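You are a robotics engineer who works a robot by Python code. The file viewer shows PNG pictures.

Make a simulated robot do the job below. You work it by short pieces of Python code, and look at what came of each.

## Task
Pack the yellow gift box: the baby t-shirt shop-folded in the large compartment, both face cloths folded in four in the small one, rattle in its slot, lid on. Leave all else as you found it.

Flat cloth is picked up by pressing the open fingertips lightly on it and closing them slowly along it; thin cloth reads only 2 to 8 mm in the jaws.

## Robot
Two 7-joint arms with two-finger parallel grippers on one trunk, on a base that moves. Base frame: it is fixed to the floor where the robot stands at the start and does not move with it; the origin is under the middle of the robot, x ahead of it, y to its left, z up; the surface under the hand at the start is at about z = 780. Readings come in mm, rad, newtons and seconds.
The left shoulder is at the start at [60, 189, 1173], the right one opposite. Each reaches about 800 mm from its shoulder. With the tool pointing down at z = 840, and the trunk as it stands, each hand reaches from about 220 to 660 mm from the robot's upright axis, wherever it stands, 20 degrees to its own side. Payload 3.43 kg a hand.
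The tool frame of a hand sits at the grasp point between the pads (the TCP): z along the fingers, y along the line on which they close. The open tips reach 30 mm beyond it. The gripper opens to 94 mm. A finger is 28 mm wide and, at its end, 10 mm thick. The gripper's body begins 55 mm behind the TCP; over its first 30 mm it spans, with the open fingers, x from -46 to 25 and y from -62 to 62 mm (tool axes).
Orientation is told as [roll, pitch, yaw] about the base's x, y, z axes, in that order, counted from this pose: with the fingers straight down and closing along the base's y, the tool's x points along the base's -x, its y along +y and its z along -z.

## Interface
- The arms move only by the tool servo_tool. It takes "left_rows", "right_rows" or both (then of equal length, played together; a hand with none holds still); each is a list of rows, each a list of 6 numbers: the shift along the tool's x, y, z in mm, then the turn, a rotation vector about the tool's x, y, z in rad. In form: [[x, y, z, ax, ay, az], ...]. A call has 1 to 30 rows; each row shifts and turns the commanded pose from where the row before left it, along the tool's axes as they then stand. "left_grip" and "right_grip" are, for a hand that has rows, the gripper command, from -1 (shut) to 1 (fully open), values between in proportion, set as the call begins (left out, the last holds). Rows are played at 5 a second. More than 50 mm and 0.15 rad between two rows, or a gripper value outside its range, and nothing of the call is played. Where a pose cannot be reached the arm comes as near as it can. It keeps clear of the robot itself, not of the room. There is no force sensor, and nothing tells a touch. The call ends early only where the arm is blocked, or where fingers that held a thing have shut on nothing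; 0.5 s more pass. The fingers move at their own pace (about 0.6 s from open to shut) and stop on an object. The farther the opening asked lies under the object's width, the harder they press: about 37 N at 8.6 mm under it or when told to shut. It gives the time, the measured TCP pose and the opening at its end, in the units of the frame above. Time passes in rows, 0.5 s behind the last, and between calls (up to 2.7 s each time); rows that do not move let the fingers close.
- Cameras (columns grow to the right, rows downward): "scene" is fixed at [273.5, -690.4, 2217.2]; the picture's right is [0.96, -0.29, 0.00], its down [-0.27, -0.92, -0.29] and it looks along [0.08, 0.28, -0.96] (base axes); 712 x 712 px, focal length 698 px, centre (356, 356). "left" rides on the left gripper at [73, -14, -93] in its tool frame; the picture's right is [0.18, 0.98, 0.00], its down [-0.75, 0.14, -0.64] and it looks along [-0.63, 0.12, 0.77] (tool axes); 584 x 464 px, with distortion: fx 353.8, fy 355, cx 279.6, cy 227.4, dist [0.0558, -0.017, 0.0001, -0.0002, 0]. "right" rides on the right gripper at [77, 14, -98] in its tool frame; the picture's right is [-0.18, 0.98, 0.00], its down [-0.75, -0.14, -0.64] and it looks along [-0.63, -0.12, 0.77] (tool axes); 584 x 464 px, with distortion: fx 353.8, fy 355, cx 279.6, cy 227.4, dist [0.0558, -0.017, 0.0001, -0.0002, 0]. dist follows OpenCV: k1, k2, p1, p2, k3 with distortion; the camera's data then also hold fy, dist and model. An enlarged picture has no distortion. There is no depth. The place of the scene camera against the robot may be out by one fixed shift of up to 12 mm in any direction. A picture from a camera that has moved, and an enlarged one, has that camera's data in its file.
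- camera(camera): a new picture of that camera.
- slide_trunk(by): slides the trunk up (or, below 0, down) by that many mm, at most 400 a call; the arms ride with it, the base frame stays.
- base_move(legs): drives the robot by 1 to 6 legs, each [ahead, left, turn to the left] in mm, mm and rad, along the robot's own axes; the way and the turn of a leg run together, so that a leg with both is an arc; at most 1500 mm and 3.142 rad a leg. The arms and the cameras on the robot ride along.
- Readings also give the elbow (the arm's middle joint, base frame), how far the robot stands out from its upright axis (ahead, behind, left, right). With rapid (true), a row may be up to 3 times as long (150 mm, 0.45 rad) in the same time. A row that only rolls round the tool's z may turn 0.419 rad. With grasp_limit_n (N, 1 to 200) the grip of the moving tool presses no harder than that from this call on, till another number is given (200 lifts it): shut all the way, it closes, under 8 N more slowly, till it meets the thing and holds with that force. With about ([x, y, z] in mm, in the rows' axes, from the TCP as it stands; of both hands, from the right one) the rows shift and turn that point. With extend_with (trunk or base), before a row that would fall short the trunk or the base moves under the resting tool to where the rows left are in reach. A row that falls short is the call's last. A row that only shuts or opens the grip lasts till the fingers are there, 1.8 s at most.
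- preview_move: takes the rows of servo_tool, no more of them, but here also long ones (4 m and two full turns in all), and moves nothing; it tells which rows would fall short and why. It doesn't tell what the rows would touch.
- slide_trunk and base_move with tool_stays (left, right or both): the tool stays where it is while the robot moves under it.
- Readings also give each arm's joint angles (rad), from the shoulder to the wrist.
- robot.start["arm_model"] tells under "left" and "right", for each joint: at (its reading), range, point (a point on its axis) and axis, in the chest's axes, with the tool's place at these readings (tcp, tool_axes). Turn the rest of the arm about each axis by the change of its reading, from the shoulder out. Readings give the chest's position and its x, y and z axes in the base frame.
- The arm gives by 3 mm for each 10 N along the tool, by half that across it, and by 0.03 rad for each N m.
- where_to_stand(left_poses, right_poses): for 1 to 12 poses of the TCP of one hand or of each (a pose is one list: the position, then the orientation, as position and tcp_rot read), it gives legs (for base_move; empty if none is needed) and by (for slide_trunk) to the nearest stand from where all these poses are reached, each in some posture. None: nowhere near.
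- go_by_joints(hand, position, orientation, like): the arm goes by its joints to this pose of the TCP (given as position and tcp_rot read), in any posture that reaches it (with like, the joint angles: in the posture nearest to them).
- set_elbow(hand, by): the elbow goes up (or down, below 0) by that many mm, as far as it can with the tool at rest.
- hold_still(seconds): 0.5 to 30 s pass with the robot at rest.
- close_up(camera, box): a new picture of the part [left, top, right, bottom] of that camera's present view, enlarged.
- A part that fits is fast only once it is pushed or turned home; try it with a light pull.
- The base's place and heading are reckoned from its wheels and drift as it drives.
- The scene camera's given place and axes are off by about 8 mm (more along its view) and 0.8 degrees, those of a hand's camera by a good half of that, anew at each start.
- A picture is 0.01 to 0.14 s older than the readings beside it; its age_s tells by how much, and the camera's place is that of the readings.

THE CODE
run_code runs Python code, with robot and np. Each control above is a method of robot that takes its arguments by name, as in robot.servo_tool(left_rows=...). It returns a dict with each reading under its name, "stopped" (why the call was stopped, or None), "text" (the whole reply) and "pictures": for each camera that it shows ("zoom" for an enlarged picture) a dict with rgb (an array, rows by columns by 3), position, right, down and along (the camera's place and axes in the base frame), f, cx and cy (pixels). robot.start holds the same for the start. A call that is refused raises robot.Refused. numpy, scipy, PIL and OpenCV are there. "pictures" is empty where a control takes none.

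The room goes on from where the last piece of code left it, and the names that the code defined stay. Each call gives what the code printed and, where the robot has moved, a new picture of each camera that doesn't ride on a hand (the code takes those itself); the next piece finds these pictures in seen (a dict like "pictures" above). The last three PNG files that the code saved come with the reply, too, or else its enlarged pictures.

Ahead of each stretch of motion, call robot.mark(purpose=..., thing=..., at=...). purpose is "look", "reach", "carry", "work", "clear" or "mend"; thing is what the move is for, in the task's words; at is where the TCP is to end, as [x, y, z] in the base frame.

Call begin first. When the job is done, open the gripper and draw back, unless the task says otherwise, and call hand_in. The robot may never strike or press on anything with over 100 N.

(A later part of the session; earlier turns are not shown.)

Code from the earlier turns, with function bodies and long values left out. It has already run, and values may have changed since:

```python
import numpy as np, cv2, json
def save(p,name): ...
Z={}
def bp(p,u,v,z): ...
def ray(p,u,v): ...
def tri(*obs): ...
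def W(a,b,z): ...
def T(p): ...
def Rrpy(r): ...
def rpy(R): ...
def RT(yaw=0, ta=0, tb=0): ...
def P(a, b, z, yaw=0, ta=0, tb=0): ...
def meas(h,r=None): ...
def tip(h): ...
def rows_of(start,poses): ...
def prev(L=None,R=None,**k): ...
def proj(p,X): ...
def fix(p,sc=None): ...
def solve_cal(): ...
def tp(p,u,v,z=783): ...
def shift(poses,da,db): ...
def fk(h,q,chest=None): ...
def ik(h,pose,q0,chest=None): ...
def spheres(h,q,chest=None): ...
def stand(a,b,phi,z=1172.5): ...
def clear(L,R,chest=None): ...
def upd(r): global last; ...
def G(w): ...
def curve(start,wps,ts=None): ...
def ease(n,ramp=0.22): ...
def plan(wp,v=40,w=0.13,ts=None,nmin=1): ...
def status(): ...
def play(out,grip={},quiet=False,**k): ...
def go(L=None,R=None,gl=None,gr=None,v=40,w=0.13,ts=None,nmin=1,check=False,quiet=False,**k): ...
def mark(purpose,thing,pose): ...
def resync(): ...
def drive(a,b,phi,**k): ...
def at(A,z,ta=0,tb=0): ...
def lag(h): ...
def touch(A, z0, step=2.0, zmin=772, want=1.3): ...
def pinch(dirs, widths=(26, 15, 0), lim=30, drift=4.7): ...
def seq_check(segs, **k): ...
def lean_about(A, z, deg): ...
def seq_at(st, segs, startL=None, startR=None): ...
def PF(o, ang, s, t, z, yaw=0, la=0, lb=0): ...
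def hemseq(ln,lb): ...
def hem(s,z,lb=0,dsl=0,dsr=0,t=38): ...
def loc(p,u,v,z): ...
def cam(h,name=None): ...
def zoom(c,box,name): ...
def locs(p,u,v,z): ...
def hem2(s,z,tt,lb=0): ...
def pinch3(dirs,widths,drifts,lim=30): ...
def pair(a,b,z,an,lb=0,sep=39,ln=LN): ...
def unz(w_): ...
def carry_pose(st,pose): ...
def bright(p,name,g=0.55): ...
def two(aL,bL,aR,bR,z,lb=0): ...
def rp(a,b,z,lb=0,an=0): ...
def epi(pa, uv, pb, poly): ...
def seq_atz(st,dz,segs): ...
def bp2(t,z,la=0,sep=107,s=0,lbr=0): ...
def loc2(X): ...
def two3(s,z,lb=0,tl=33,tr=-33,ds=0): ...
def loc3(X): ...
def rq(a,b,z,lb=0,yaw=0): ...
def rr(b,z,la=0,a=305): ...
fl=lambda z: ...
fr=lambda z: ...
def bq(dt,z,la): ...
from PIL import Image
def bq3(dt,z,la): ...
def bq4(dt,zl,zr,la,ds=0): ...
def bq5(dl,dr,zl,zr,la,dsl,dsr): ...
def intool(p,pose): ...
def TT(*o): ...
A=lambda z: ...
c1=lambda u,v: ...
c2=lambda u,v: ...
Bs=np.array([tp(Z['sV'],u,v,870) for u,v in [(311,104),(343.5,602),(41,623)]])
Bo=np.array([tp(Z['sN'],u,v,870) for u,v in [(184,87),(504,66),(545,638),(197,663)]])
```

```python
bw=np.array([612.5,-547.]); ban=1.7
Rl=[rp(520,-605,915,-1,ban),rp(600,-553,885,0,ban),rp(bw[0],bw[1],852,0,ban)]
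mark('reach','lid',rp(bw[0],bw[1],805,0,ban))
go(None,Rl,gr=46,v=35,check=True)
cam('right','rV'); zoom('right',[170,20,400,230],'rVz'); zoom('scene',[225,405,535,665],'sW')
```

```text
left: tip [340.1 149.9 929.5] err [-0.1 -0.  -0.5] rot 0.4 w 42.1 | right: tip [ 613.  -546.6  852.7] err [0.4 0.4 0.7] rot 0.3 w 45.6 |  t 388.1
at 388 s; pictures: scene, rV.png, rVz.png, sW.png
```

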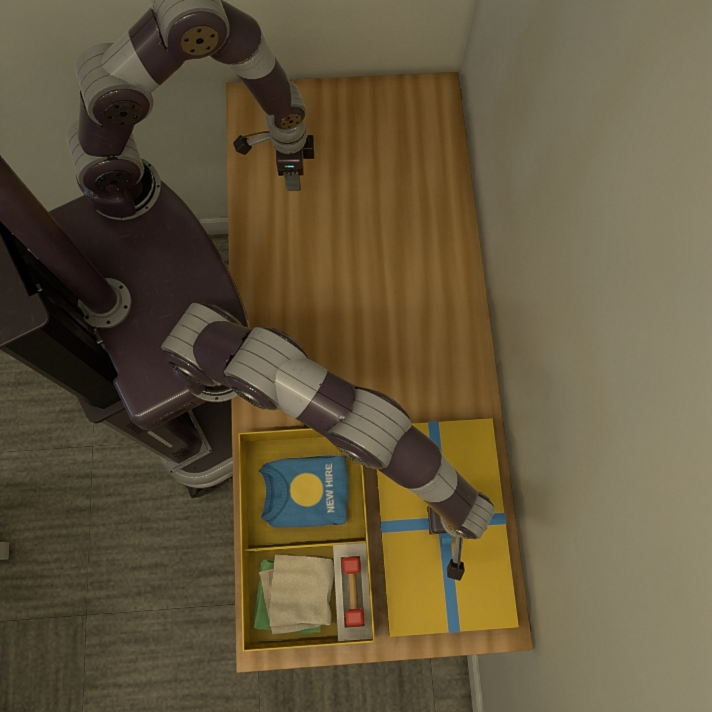

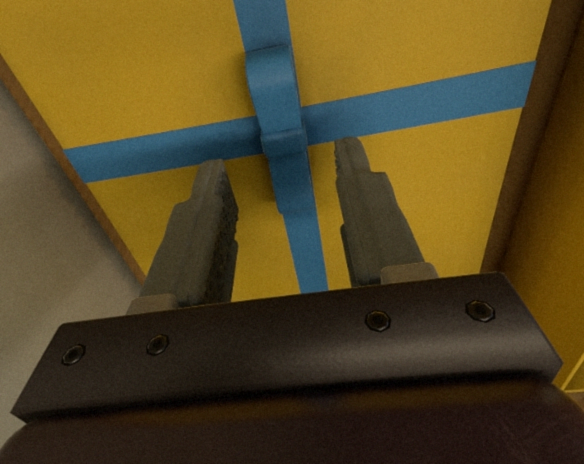

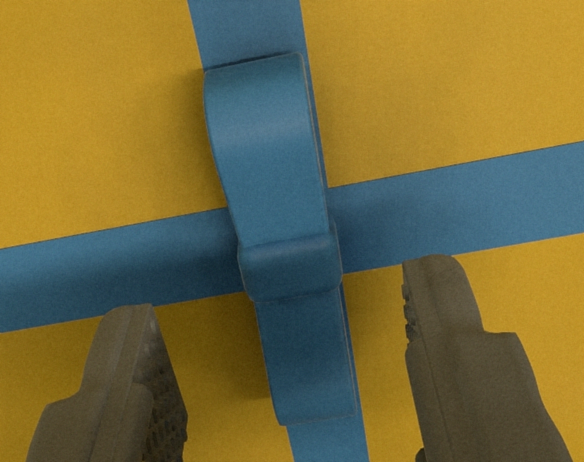

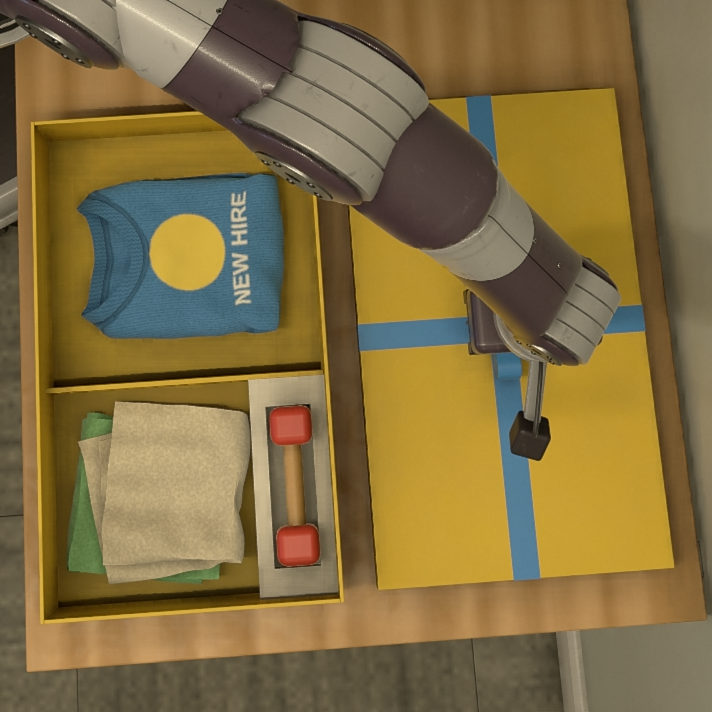

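```python
def mosaic(cs,name,r=12,cam_='scene'):
    ims=[];ps=[]
    for u,v in cs:
        p=dict(robot.close_up(camera=cam_,box=[u-r,v-r,u+r,v+r])['pictures']['zoom']); ps.append(p)
        ims.append(cv2.resize(p['rgb'],(356,356),interpolation=cv2.INTER_AREA))
    while len(ims)%3: ims.append(np.zeros_like(ims[0]))
    Image.fromarray(np.vstack([np.hstack(ims[i:i+3]) for i in range(0,len(ims),3)])).save(name+'.png'); return ps
def mp(ps,u,v,z):
    i=int(u//356)+3*int(v//356); p=ps[i]; s=p['rgb'].shape[0]/356
    return tp(p,(u%356+0.5)*s-0.5,(v%356+0.5)*s-0.5,z)
MB=mosaic([(239,434),(374,642),(243,651),(493,419),(518,627),(390,636)],'mB')
print('cross',TT((Z['rVz'],328,189),(Z['rUz'],325,154),c2(340,288)),TT((Z['rVz'],343,274),(Z['rUz'],352,199),c2(432,397)))
for z in (802,805):
    print(z,[T(bp(Z['rV'],u,v,z)).round(1) for u,v in [(63,151),(85,182),(535,62),(524,106),(233,0),(286,0),(302,292),(327,289)]])
print('knot',[T(bp(Z['rVz'],u,v,817)).round(1) for u,v in [(238,255),(340,245),(247,298),(341,283)]])
```

```text
cross (array([ 603.1, -554.3,  799.5]), array([1.8, 0.2, 1.8])) (array([ 601.8, -532.3,  799.9]), array([1.5, 0.2, 1.7]))
802 [array([ 735.4, -549.3,  802. ]), array([ 733.9, -528.9,  802. ]), array([ 493.5, -555.9,  802. ]), array([ 492.6, -535. ,  802. ]), array([ 625.8, -603.2,  802. ]), array([ 603.6, -599.6,  802. ]), array([ 619.9, -409.2,  802. ]), array([ 600.5, -409.7,  802. ])]
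805 [array([ 733.2, -550.6,  805. ]), array([ 731.7, -530.5,  805. ]), array([ 495.3, -557. ,  805. ]), array([ 494.5, -536.5,  805. ]), array([ 625.4, -603.5,  805. ]), array([ 603.6, -600. ,  805. ]), array([ 619.6, -412.8,  805. ]), array([ 600.5, -413.3,  805. ])]
knot [array([ 624.3, -547.8,  817. ]), array([ 601.6, -546.5,  817. ]), array([ 624.3, -537. ,  817. ]), array([ 602.5, -537.3,  817. ])]
at 388 s; pictures: mB.png
```

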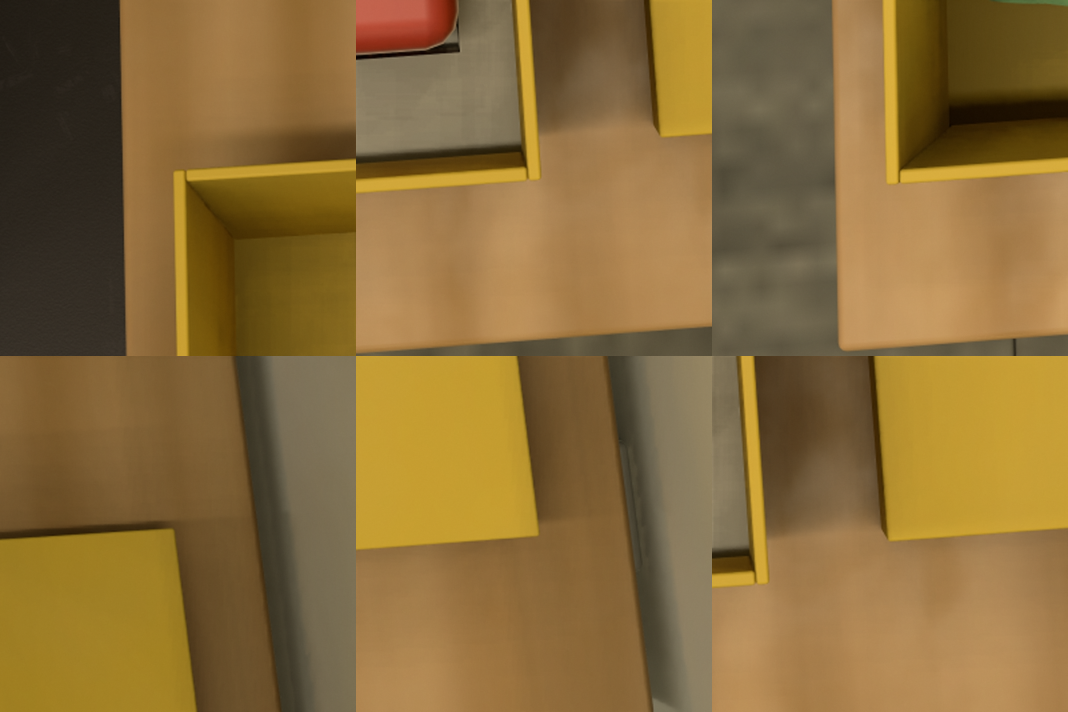

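```python
Bc=np.array([mp(MB,174,171,870),mp(MB,540.5,179,870),mp(MB,887,183.5,870)]); print(Bc.round(1))
Lc=np.array([mp(MB,174,529,803),mp(MB,538.5,535.5,803),mp(MB,889,540,803)]); print(Lc.round(1))
bw=np.array([612.8,-544.8]); ban=1.45
A=lambda z: rp(bw[0],bw[1],z,0,ban)
go(None,[A(830),A(809)],gr=38,v=15)
zz=touch({'right':A},809,step=2.0,zmin=797,want=0.9)
zoom('right',[170,60,400,270],'rWz')
```

```text
[[ 218.6 -369.1  870. ]
 [ 456.7 -763.5  870. ]
 [ 219.6 -764.3  870. ]]
[[ 730.6 -358.3  803. ]
 [ 732.7 -761.7  803. ]
 [ 487.4 -763.   803. ]]
left: tip [340.1 149.7 929.5] err [-0.1 -0.2 -0.5] rot 0.4 w 42.1 | right: tip [ 613.  -545.1  809.6] err [ 0.2 -0.3  0.6] rot 0.1 w 39.8 |  t 389.5
{'right': (807.0, np.float64(807.5), 0.5)}
{'right': (805.0, np.float64(806.8), 1.8)}
at 391 s; pictures: scene, rWz.png
```

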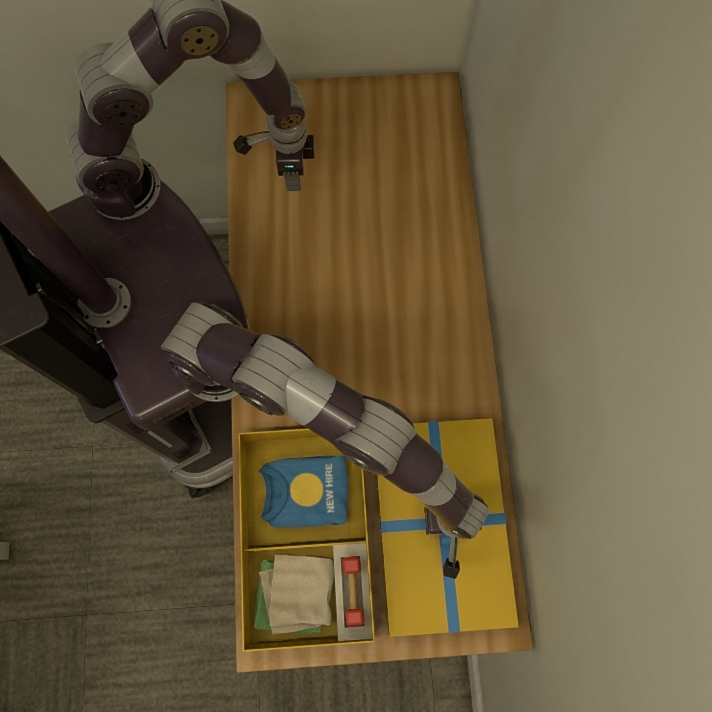

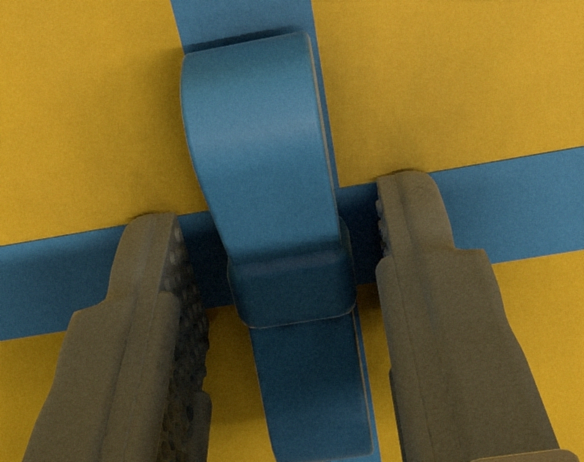

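```python
play({'right':[A(806.3)]*3},{'right':0},grasp_limit_n=32)
gpose=meas('right'); gtip=tip('right')
cam('right','rX'); zoom('right',[170,60,400,270],'rXz')
bright(Z['rU'],'c1.png',0.7); bright(Z['rJ'],'c2.png',0.7)
```

```text
left: tip [340.2 149.8 929.5] err [ 0.  -0.1 -0.5] rot 0.4 w 42.1 | right: tip [ 613.5 -545.6  806.9] err [ 0.7 -0.7  0.6] rot 0.2 w 22.2 |  t 391.8
at 392 s; pictures: scene, rXz.png, c1.png, c2.png
```

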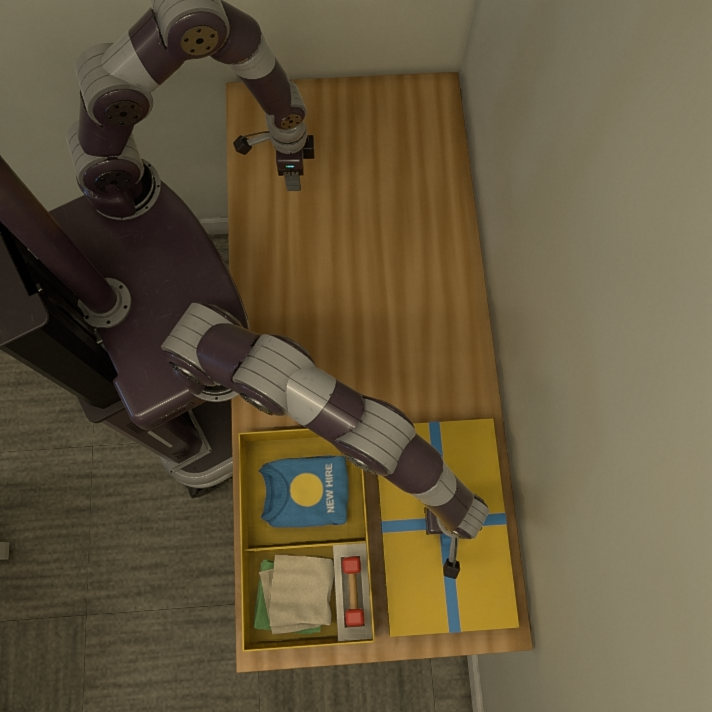

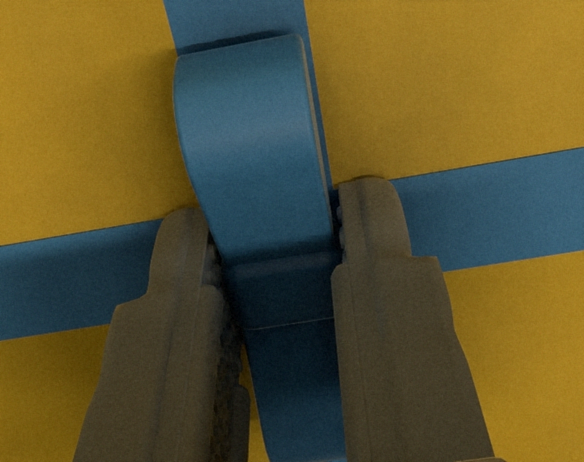

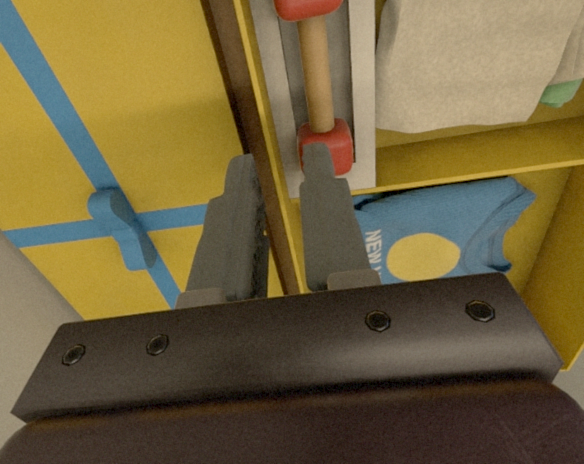

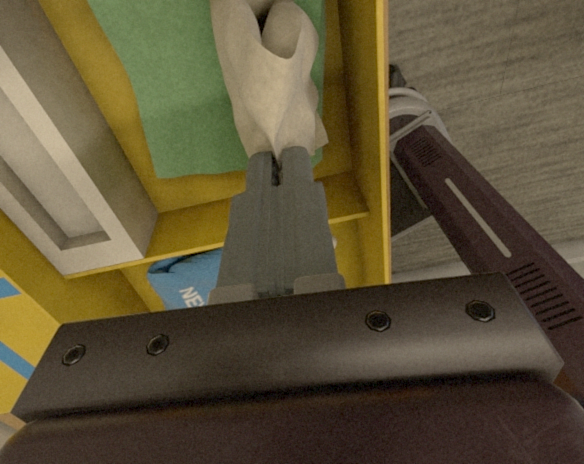

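```python
for z in (855,860,865,870,875):
    print(z,'near outer',[T(bp(Z[n],u,v,z))[:2].round(1) for n,u,v in [('rJ',389,150),('rI',383,150),('rM',535,140)]],'far inner',[T(bp(Z[n],u,v,z))[:2].round(1) for n,u,v in [('rIz',130,240),('rMz',120,305),('rTz',70,190)]])
for zf in (784,):
    f0=mp(MB,235,238,zf); f1=mp(MB,949,124,zf)
    for z in (860,865,870,875): print(z,(mp(MB,187,182,z)-f0)[:2].round(1),(mp(MB,901,170,z)-f1)[:2].round(1))
ML=mosaic([(493,419),(518,627),(390,636)],'mL')
```

```text
855 near outer [array([ 227.3, -638.7]), array([ 219.1, -582.5]), array([ 226. , -635.1])] far inner [array([ 483.9, -644.5]), array([ 471.3, -660.2]), array([ 471.6, -699.8])]
860 near outer [array([ 228.8, -641.6]), array([ 220.1, -585.3]), array([ 229.9, -638.5])] far inner [array([ 480.1, -646.2]), array([ 467.6, -662.8]), array([ 468.9, -701.6])]
865 near outer [array([ 230.4, -644.6]), array([ 221.2, -588.2]), array([ 233.9, -641.8])] far inner [array([ 476.2, -647.9]), array([ 463.9, -665.3]), array([ 466.3, -703.4])]
870 near outer [array([ 231.9, -647.5]), array([ 222.3, -591.1]), array([ 237.8, -645.2])] far inner [array([ 472.4, -649.7]), array([ 460.2, -667.9]), array([ 463.6, -705.3])]
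875 near outer [array([ 233.4, -650.5]), array([ 223.4, -593.9]), array([ 241.8, -648.6])] far inner [array([ 468.6, -651.4]), array([ 456.4, -670.5]), array([ 460.9, -707.1])]
860 [-0.7  1.4] [-0.3 -1.4]
865 [0.  0.5] [ 0.5 -0.9]
870 [ 0.8 -0.4] [ 1.2 -0.3]
875 [ 1.5 -1.3] [1.9 0.2]
at 392 s; pictures: mL.png
```

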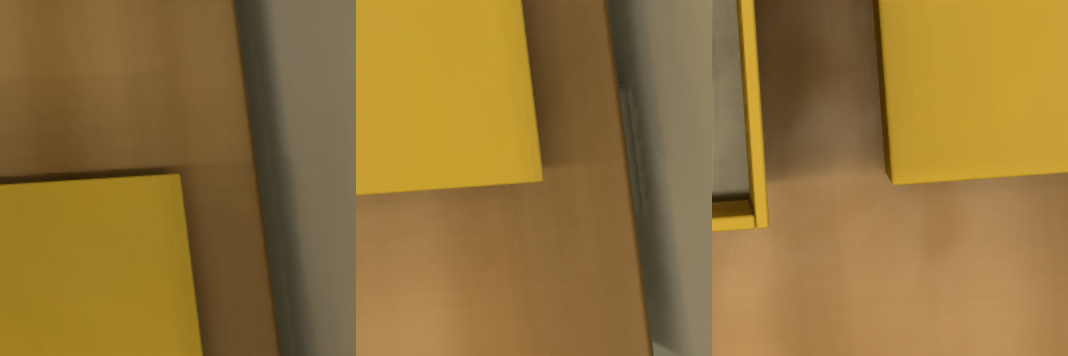

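```python
Bc=np.array([mp(MB,174,171,866),mp(MB,540.5,179,866),mp(MB,887,183.5,866)]); bcen=(Bc[0]+Bc[1])[:2]/2
Lc=np.array([mp(ML,180,174,805),mp(ML,543,181,805),mp(ML,894,184,805)]); lcen=(Lc[0]+Lc[2])[:2]/2
ang=lambda p,q: np.degrees(np.arctan2(q[1]-p[1],q[0]-p[0]))
print(Bc.round(1),bcen,ang(Bc[2],Bc[0])-90,ang(Bc[2],Bc[1]),np.linalg.norm(Bc[2]-Bc[0]),np.linalg.norm(Bc[2]-Bc[1]))
print(Lc.round(1),lcen,ang(Lc[1],Lc[0])-90,ang(Lc[2],Lc[1]),np.linalg.norm(Lc[1]-Lc[0]),np.linalg.norm(Lc[2]-Lc[1]))
d=bcen-lcen; c_,s_=np.cos(np.radians(1.2)),np.sin(np.radians(1.2)); tg=gtip[:2]+np.array([c_*d[0]-s_*d[1],s_*d[0]+c_*d[1]]); print(tg)
Rl=[rp(bw[0],bw[1],850,0,ban),rp(bw[0]-2,bw[1],900,0,ban),rp(bw[0]-40,bw[1]-2,932,0,ban),rp(tg[0]+40,tg[1]+1,932,0,ban),rp(tg[0],tg[1],908,0,ban)]
go(None,Rl,v=28,check='only')
o=plan({'right':Rl},28,0.13); print([T(p+30*R_[:,2]).round(0).tolist() for p,R_ in o['right']])
```

```text
[[ 218.  -368.3  866. ]
 [ 456.8 -763.9  866. ]
 [ 219.  -764.7  866. ]] [ 337.4 -566.1] 0.15211655353307663 0.19896523665011626 396.38501469515666 237.7526775778812
[[ 731.7 -359.   805. ]
 [ 733.2 -761.9  805. ]
 [ 488.5 -762.9  805. ]] [ 610.1 -561. ] 0.22439345591631366 0.2359373936747546 402.89272036533964 244.7234637497562
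[ 341.  -556.4]
19 rows every row is in reach [(261, 0, 0), (261, 0, 0), (261, 0, 0), (261, 0, 0), (261, 0, 0), (261, 0, 0), (261, 0, 0), (261, 0, 0)]
[[613.0, -545.0, 812.0], [613.0, -545.0, 824.0], [613.0, -545.0, 841.0], [613.0, -545.0, 865.0], [612.0, -545.0, 890.0], [606.0, -545.0, 911.0], [585.0, -546.0, 929.0], [563.0, -547.0, 932.0], [541.0, -548.0, 932.0], [516.0, -550.0, 932.0], [491.0, -551.0, 932.0], [466.0, -552.0, 932.0], [440.0, -553.0, 932.0], [415.0, -554.0, 932.0], [391.0, -555.0, 932.0], [370.0, -556.0, 930.0], [356.0, -556.0, 920.0], [346.0, -556.0, 912.0], [341.0, -556.0, 908.0]]
at 392 s; pictures: scene
```

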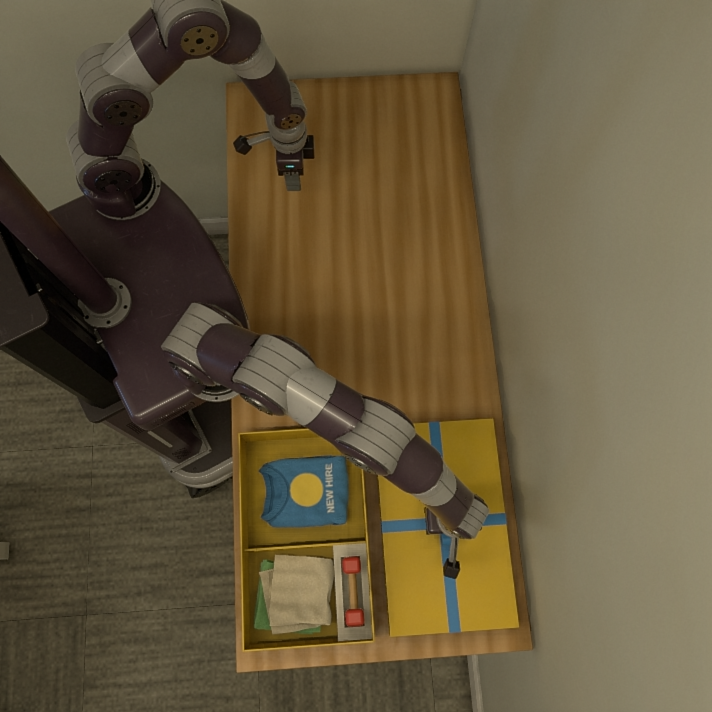

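```python
mark('carry','lid',rp(tg[0],tg[1],870,0,ban))
go(None,Rl[:2],v=22)
cam('right','rY'); zoom('right',[170,60,400,270],'rYz')
a=np.asarray(Z['rX']['rgb']).astype(float); b=np.asarray(Z['rY']['rgb']).astype(float)
Image.fromarray(np.hstack([a,b]).astype(np.uint8)).save('c1.png')
```

```text
left: tip [340.3 149.3 929.5] err [ 0.1 -0.6 -0.5] rot 0.4 w 42.1 | right: tip [ 611.2 -544.6  901. ] err [0.4 0.2 1. ] rot 0.1 w 22.2 |  t 393.6
at 394 s; pictures: scene, rY.png, rYz.png, c1.png
```

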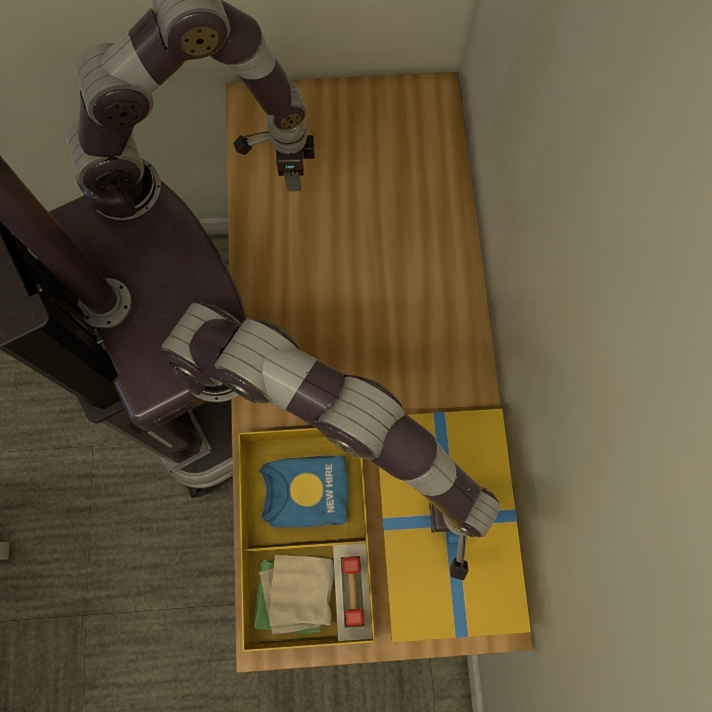

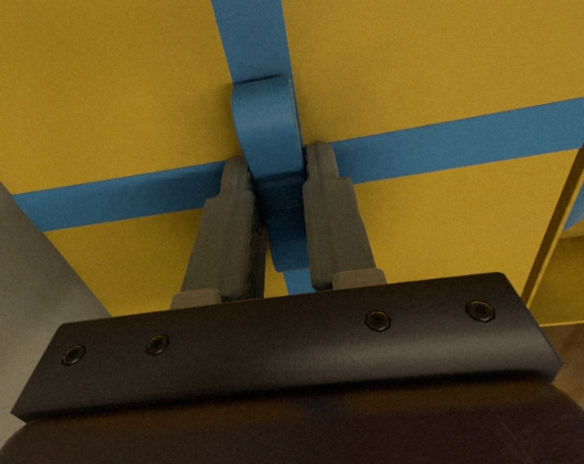

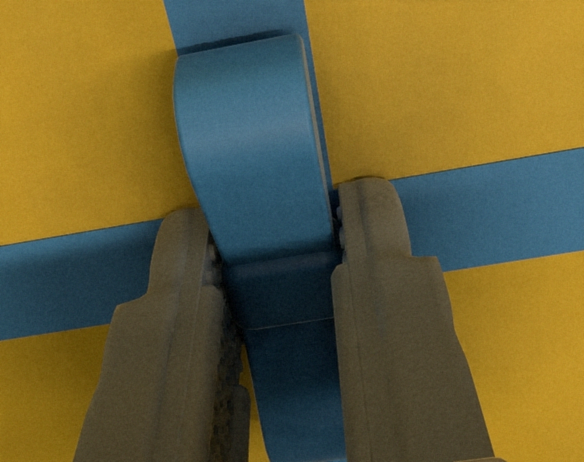

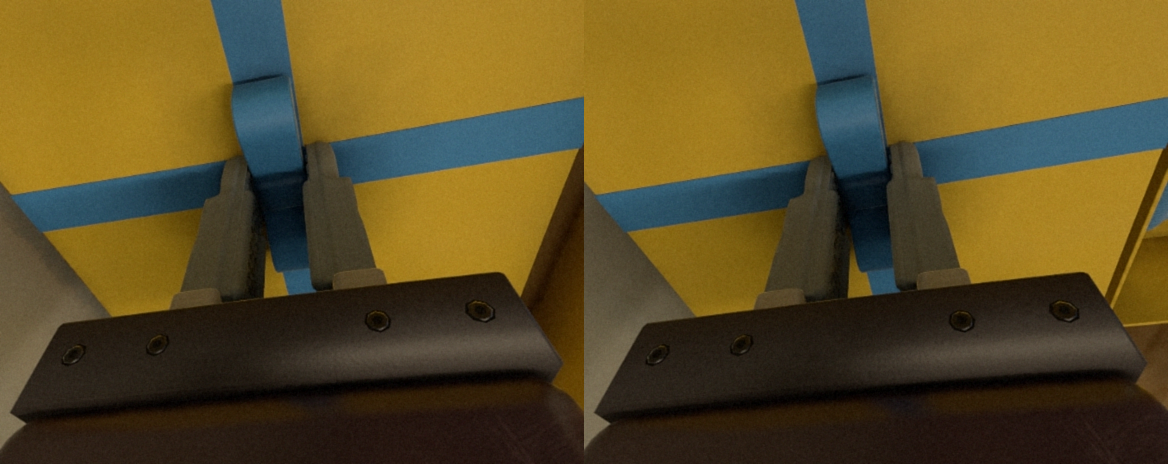

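```python
go(None,[rp(bw[0]-25,bw[1]-1,924,0,ban),rp(tg[0]+40,tg[1]+1,924,0,ban),rp(tg[0],tg[1],903,0,ban)],v=28,check=True)
zoom('scene',[200,400,420,680],'sX')
```

```text
left: tip [339.8 149.4 929.8] err [-0.4 -0.5 -0.2] rot 0.4 w 42.1 | right: tip [ 340.8 -556.2  904.5] err [-0.1  0.3  1.5] rot 0.2 w 22.2 |  t 396.9
at 397 s; pictures: scene, sX.png
```

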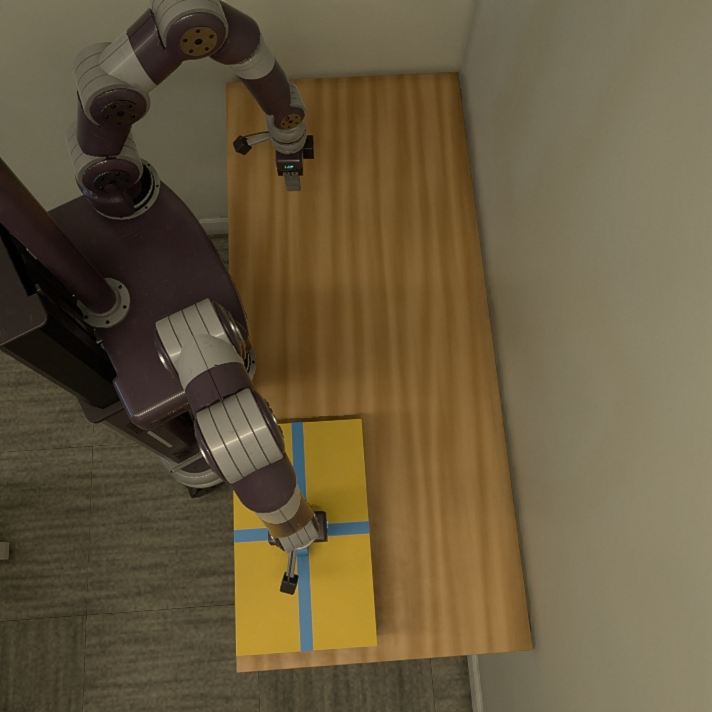

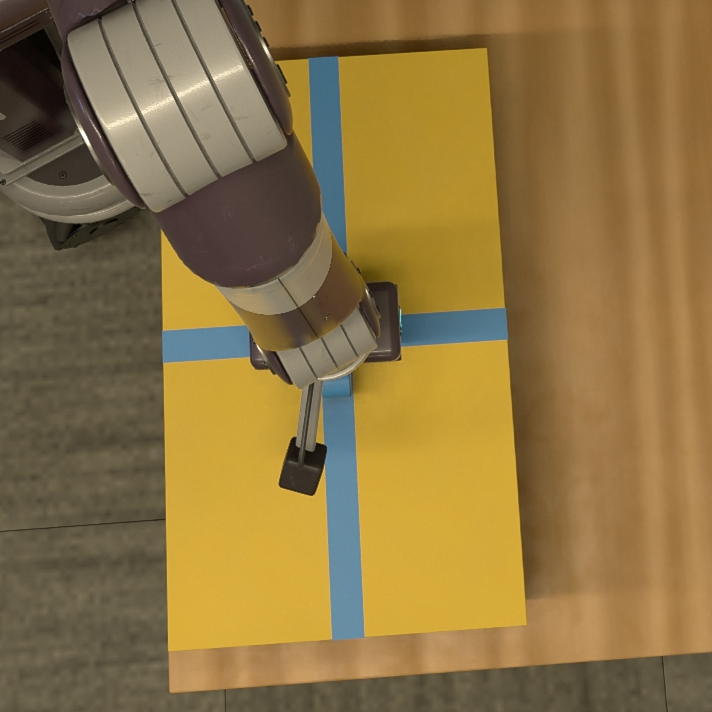

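```python
M2=mosaic([(362,419),(377,646),(236,655)],'mL2')
```

```text
at 397 s; pictures: mL2.png
```

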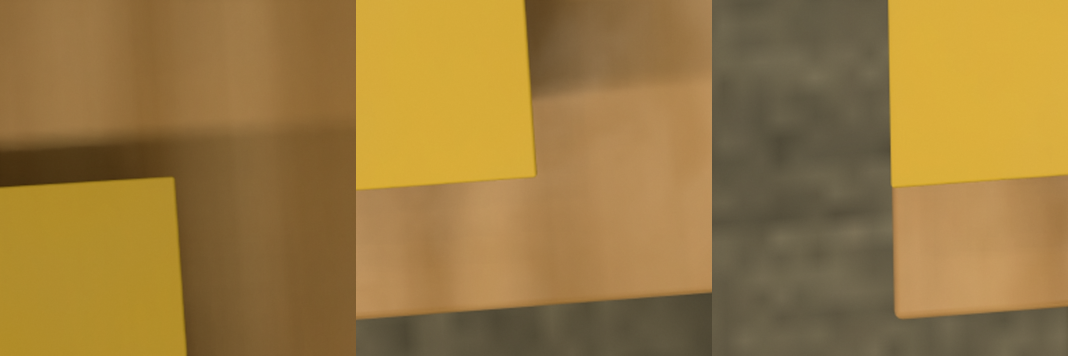

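```python
for z in (898,902.5,906):
    Lh=np.array([mp(M2,174.5,177,z),mp(M2,536.5,176.5,z),mp(M2,891.5,187,z)]); lc=(Lh[0]+Lh[2])[:2]/2
    print(z,Lh[:,:2].round(1).tolist(),'box-lid',(bcen-lc).round(2),round(ang(Lh[1],Lh[0])-90,2),round(ang(Lh[2],Lh[1]),2),round(np.linalg.norm(Lh[1]-Lh[0]),1),round(np.linalg.norm(Lh[2]-Lh[1]),1))
```

```text
898 [[458.7, -361.2], [460.0, -766.7], [212.5, -767.7]] box-lid [ 1.8 -1.6] 0.17 0.23 405.5 247.4
902.5 [[458.6, -362.1], [459.8, -766.2], [213.3, -767.2]] box-lid [ 1.5 -1.4] 0.17 0.23 404.1 246.6
906 [[458.5, -362.8], [459.7, -765.8], [213.8, -766.8]] box-lid [ 1.2 -1.3] 0.17 0.23 403.1 245.9
at 397 s; pictures: none, as the robot has not moved
```

```python
tg2=tg+np.array([1.4,-1.3])
A=lambda z: rp(tg2[0],tg2[1],z,0,ban)
go(None,[A(898),A(892)],v=5)
zz=touch({'right':A},892,step=3.0,zmin=864,want=1.5)
status(); cam('right','rZ'); M3=mosaic([(362,423),(376,644),(240,653)],'mL3')
```

```text
left: tip [339.9 149.4 929.8] err [-0.3 -0.6 -0.2] rot 0.4 w 42.1 | right: tip [ 342.4 -557.6  893.1] err [0.1 0.2 1.1] rot 0.2 w 22.2 |  t 397.7
{'right': (889.0, np.float64(891.0), 2.0)}
{'right': (886.0, np.float64(886.8), 0.8)}
{'right': (883.0, np.float64(884.2), 1.2)}
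{'right': (880.0, np.float64(881.2), 1.2)}
{'right': (877.0, np.float64(877.8), 0.8)}
{'right': (874.0, np.float64(875.6), 1.6)}
{'right': (871.0, np.float64(874.3), 3.3)}
left: tip [339.8 149.5 929.9] err [-0.4 -0.4 -0.1] rot 0.4 w 42.1 | right: tip [ 342.3 -557.9  874.3] err [-0.1 -0.   3.3] rot 0.2 w 22.2 |  t 401.8
at 403 s; pictures: scene, rZ.png, mL3.png
```

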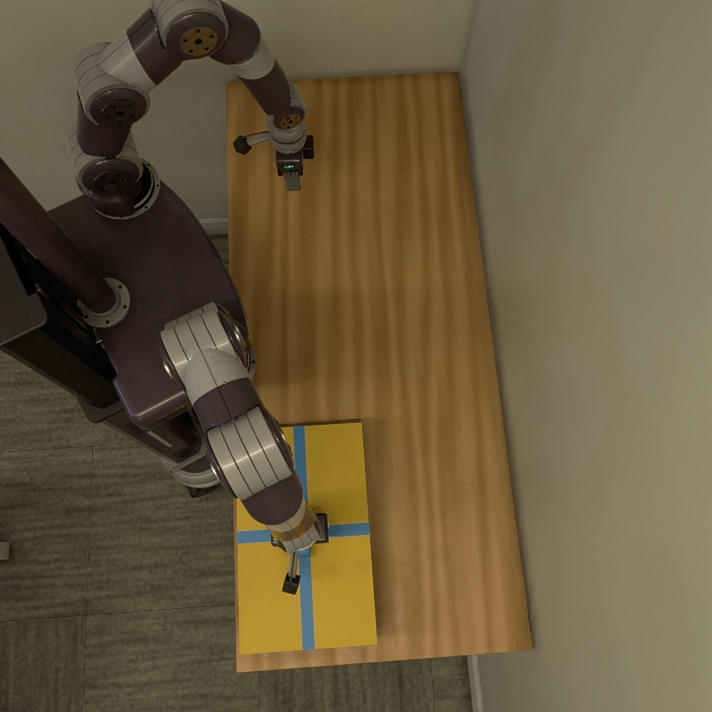

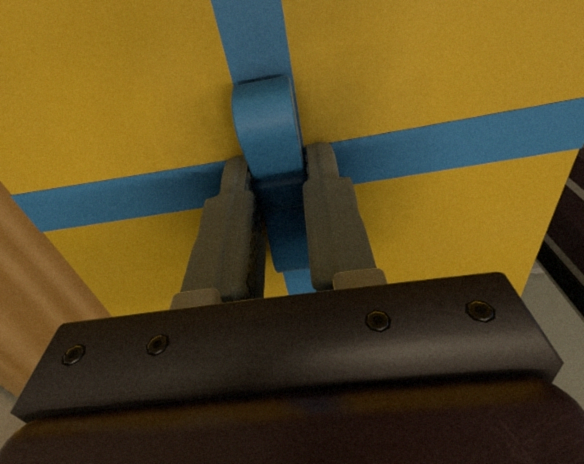

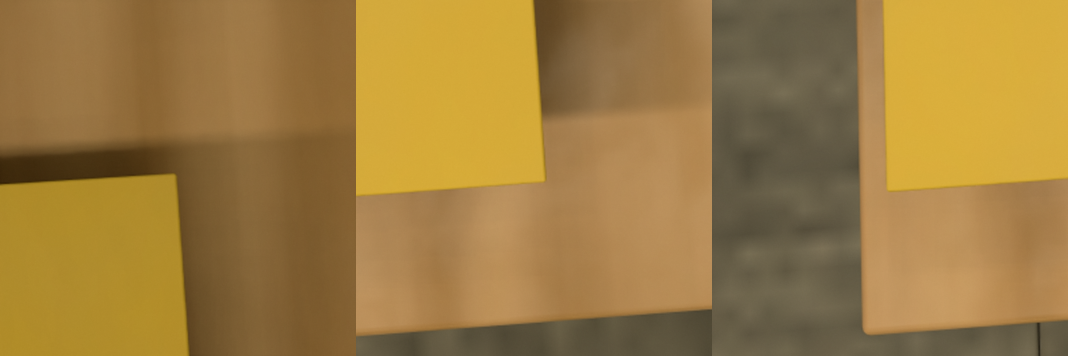

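```python
mark('work','lid',A(868))
for z in (868,865,862):
    play({'right':[A(z)]},quiet=True); print(z,tip('right'),round(lag('right'),1))
status()
```

```text
868 [ 342.1 -557.6  873.9] 5.9
865 [ 342.1 -557.1  873.5] 8.5
862 [ 342.1 -557.1  873.3] 11.3
left: tip [338.7 151.5 929.2] err [-1.5  1.6 -0.8] rot 0.5 w 42.1 | right: tip [ 342.1 -557.1  873.3] err [-0.3  0.8 11.3] rot 0.4 w 22.6 |  t 404.2
at 404 s; pictures: scene
```

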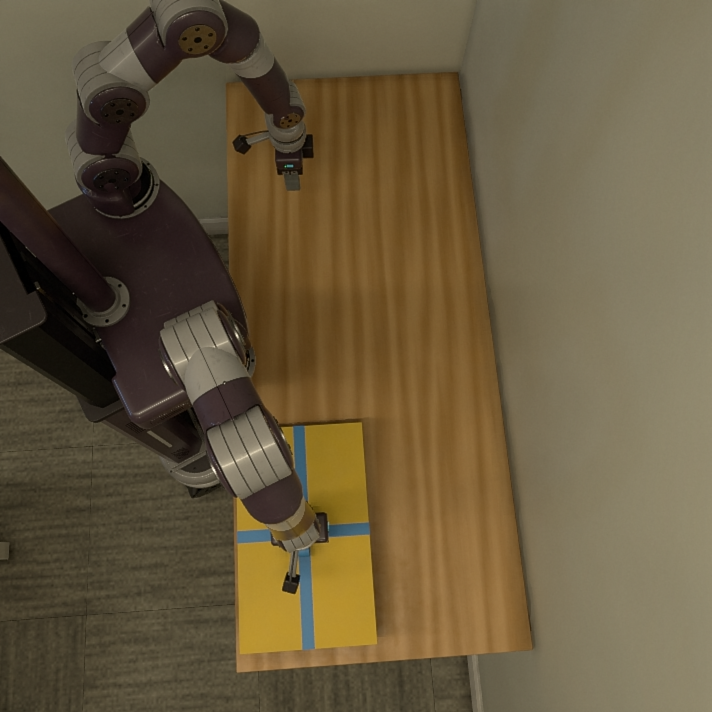

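```python
def crop(n,box,s):
    a=(np.asarray(Z[n]['rgb'])/255.)**0.7
    return np.asarray(Image.fromarray((a*255).astype(np.uint8)).crop(box).resize(((box[2]-box[0])*s,(box[3]-box[1])*s),Image.LANCZOS))
Image.fromarray(np.hstack([crop('rU',(524,330,584,400),6),crop('rV',(524,340,584,410),6),crop('rY',(510,280,570,350),6)])).save('c1.png')
Image.fromarray(np.hstack([crop('rI',(340,0,400,290),3),crop('rJ',(350,0,410,290),3),crop('rM',(484,0,584,290),3)])).save('c2.png')
```

```text
at 404 s; pictures: c1.png, c2.png
```

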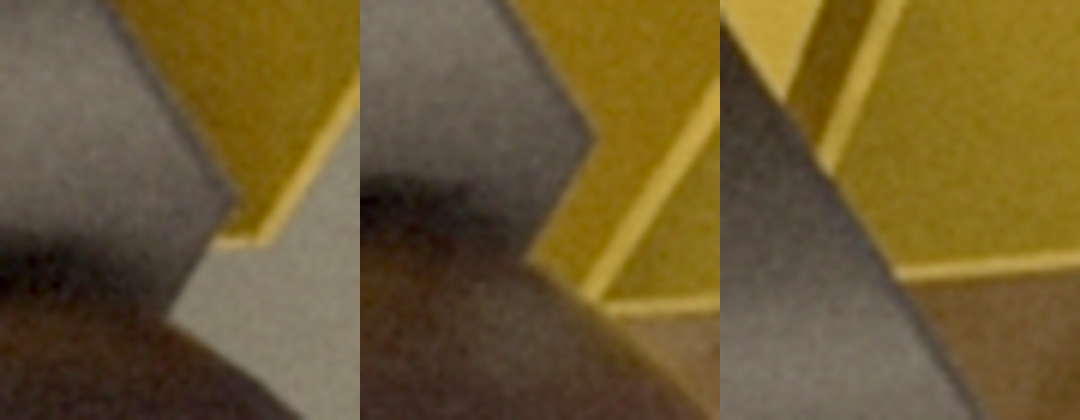

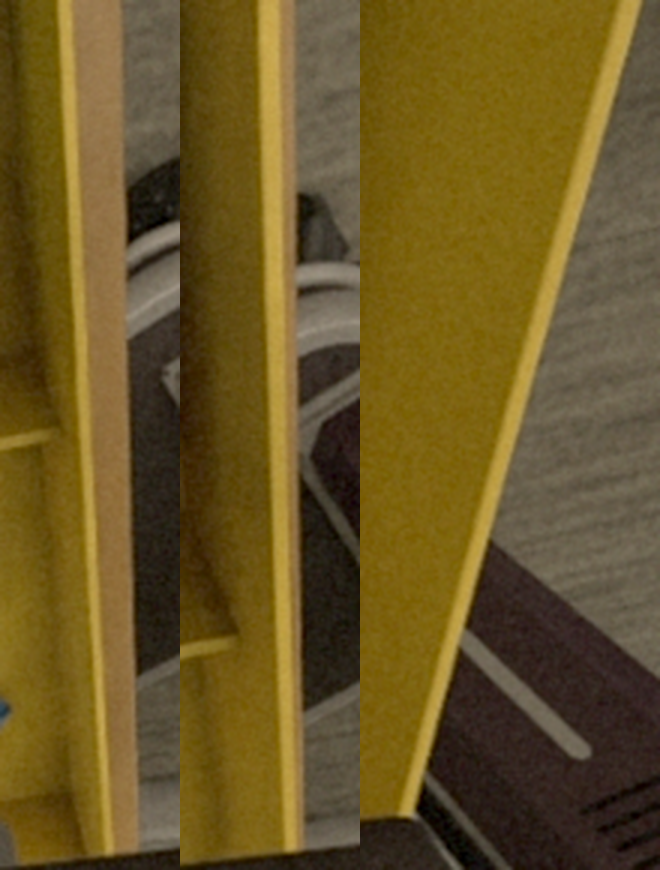

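```python
fI=lambda u,v:('rI',340+u/3-1/3,v/3-1/3); fJ=lambda u,v:('rJ',350+(u-180)/3-1/3,v/3-1/3); fM=lambda u,v:('rM',484+(u-360)/3-1/3,v/3-1/3)
lines={'I':[fI(66,10),fI(106,840)],'J':[fJ(269,10),fJ(290,840)],'M':[fM(626,10),fM(409,810)]}
fU=lambda u,v:('rU',524+u/6-0.42,330+v/6-0.42); fV=lambda u,v:('rV',524+(u-360)/6-0.42,340+v/6-0.42); fY=lambda u,v:('rY',510+(u-720)/6-0.42,280+v/6-0.42)
for z in (858,862,866,870):
    s=''
    for k,l in lines.items():
        p,q=[T(bp(Z[n],u,v,z)) for n,u,v in l]; s+=f" {k}: a={p[0]+(q[0]-p[0])*(-600-p[1])/(q[1]-p[1]):.1f}"
    print(z,s,'| end wall b',[T(bp(Z[n],u,v,z))[:2].round(1).tolist() for n,u,v in [fU(262,243),fV(590,305),fY(900,274)]],'far',T(bp(Z['rY'],*fY(828,165)[1:],z))[:2].round(1))
```

```text
858  I: a=231.9 J: a=230.8 M: a=227.7 | end wall b [[220.5, -354.2], [448.6, -345.6], [436.4, -348.4]] far [ 451.5 -373.8]
862  I: a=232.6 J: a=231.9 M: a=230.8 | end wall b [[225.0, -362.0], [453.6, -354.7], [440.2, -354.8]] far [ 455.  -379.6]
866  I: a=233.2 J: a=233.0 M: a=233.9 | end wall b [[229.5, -369.9], [458.6, -363.7], [444.1, -361.2]] far [ 458.5 -385.4]
870  I: a=233.9 J: a=234.1 M: a=237.0 | end wall b [[234.0, -377.7], [463.6, -372.8], [447.9, -367.6]] far [ 462.  -391.3]
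at 404 s; pictures: none, as the robot has not moved
```

```python
play({'right':[A(859.5),A(857.5)]},quiet=True); print('press',tip('right'),round(lag('right'),1))
play({'right':[A(863),A(869),A(873)]},quiet=True); print('eased',tip('right'),round(lag('right'),1))
zoom('scene',[330,400,420,490],'p0'); zoom('scene',[330,590,420,680],'q0')
play({'right':[A(875),A(877)]},quiet=True); print('pull',tip('right'),round(lag('right'),1))
zoom('scene',[330,400,420,490],'p1'); zoom('scene',[330,590,420,680],'q1')
Image.fromarray(np.vstack([np.hstack([Z['p0']['rgb'],Z['p1']['rgb']]),np.hstack([Z['q0']['rgb'],Z['q1']['rgb']])])).resize((1000,1000)).save('c1.png')
status()
```

```text
press [ 342.1 -557.2  873.1] 15.6
eased [ 342.8 -558.   874.3] 1.3
pull [ 342.2 -557.3  878.5] 1.5
left: tip [339.7 149.4 930. ] err [-0.4 -0.5 -0. ] rot 0.4 w 42.1 | right: tip [ 342.2 -557.3  878.5] err [-0.2  0.6  1.5] rot 0.2 w 22.2 |  t 406.9
at 407 s; pictures: scene, p1.png, q1.png, c1.png
```

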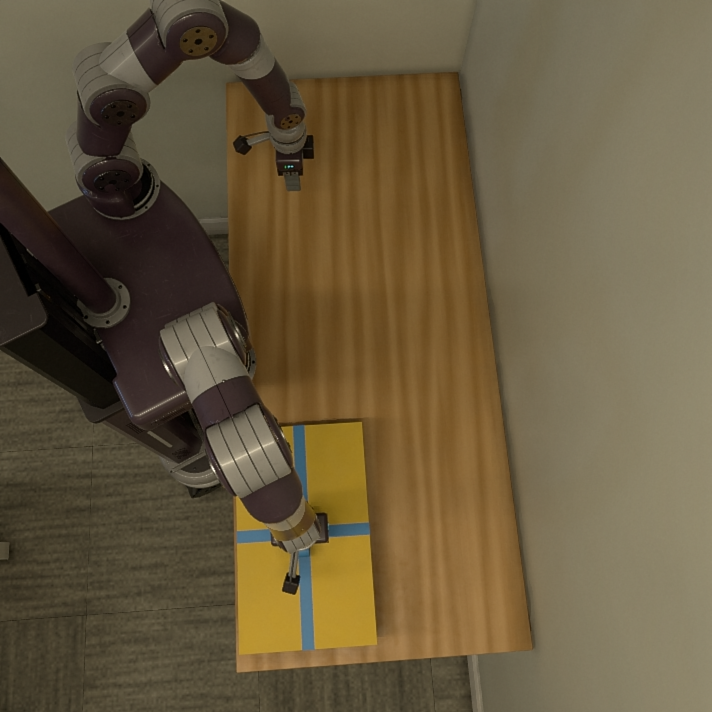

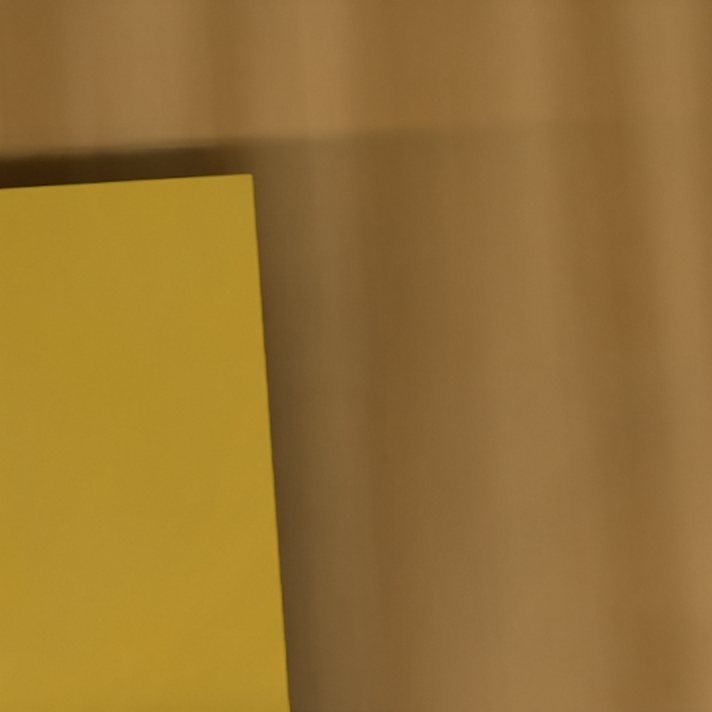

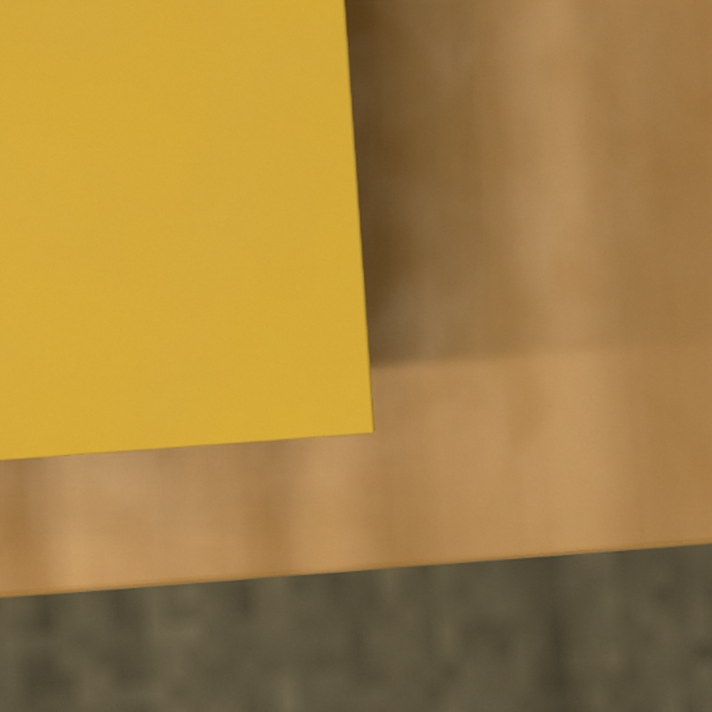

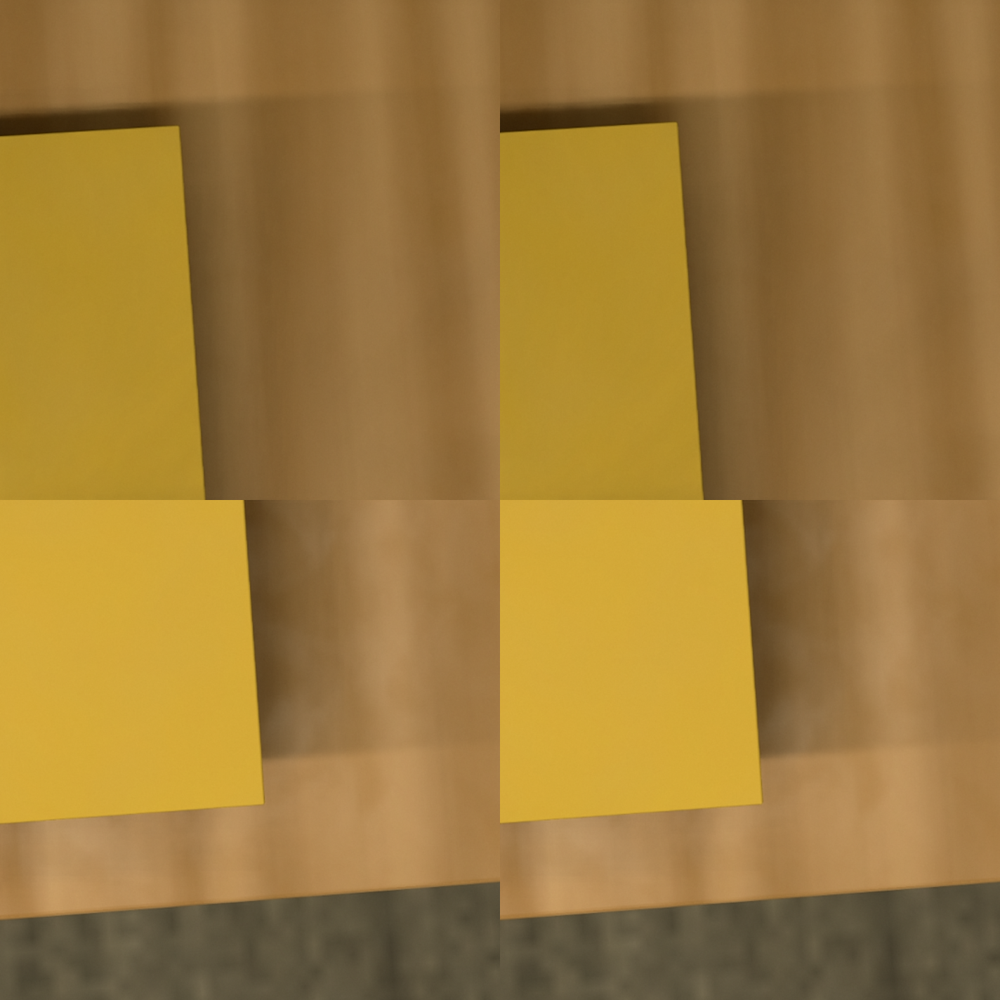

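```python
mark('work','lid',A(873))
play({'right':[A(873),A(869),A(865)]},quiet=True); print('press',tip('right'),round(lag('right'),1))
end=rp(335,-470,1010,0,ban+5)
mark('clear','lid',end)
play({'right':[A(870),A(873),A(873)]},quiet=True)
play({'right':[A(873.5),A(874)]},{'right':50},quiet=True); status()
Rl=[A(905),A(945),rp(338,-520,990,0,ban+2),end]
go(None,Rl,gr=60,v=35,check=True)
cam('right','rEnd'); zoom('scene',[200,400,420,680],'sEnd')
```

```text
press [ 342.8 -557.8  873.6] 8.6
left: tip [339.8 149.1 929.7] err [-0.3 -0.8 -0.3] rot 0.4 w 42.1 | right: tip [ 342.2 -557.7  874.7] err [-0.1  0.1  0.7] rot 0.3 w 50.3 |  t 409.6
left: tip [339.4 149.8 929.7] err [-0.8 -0.2 -0.3] rot 0.3 w 42.1 | right: tip [ 335.  -469.1 1011.2] err [-0.1  1.   1.2] rot 0.3 w 60.5 |  t 411.6
at 412 s; pictures: scene, rEnd.png, sEnd.png
```

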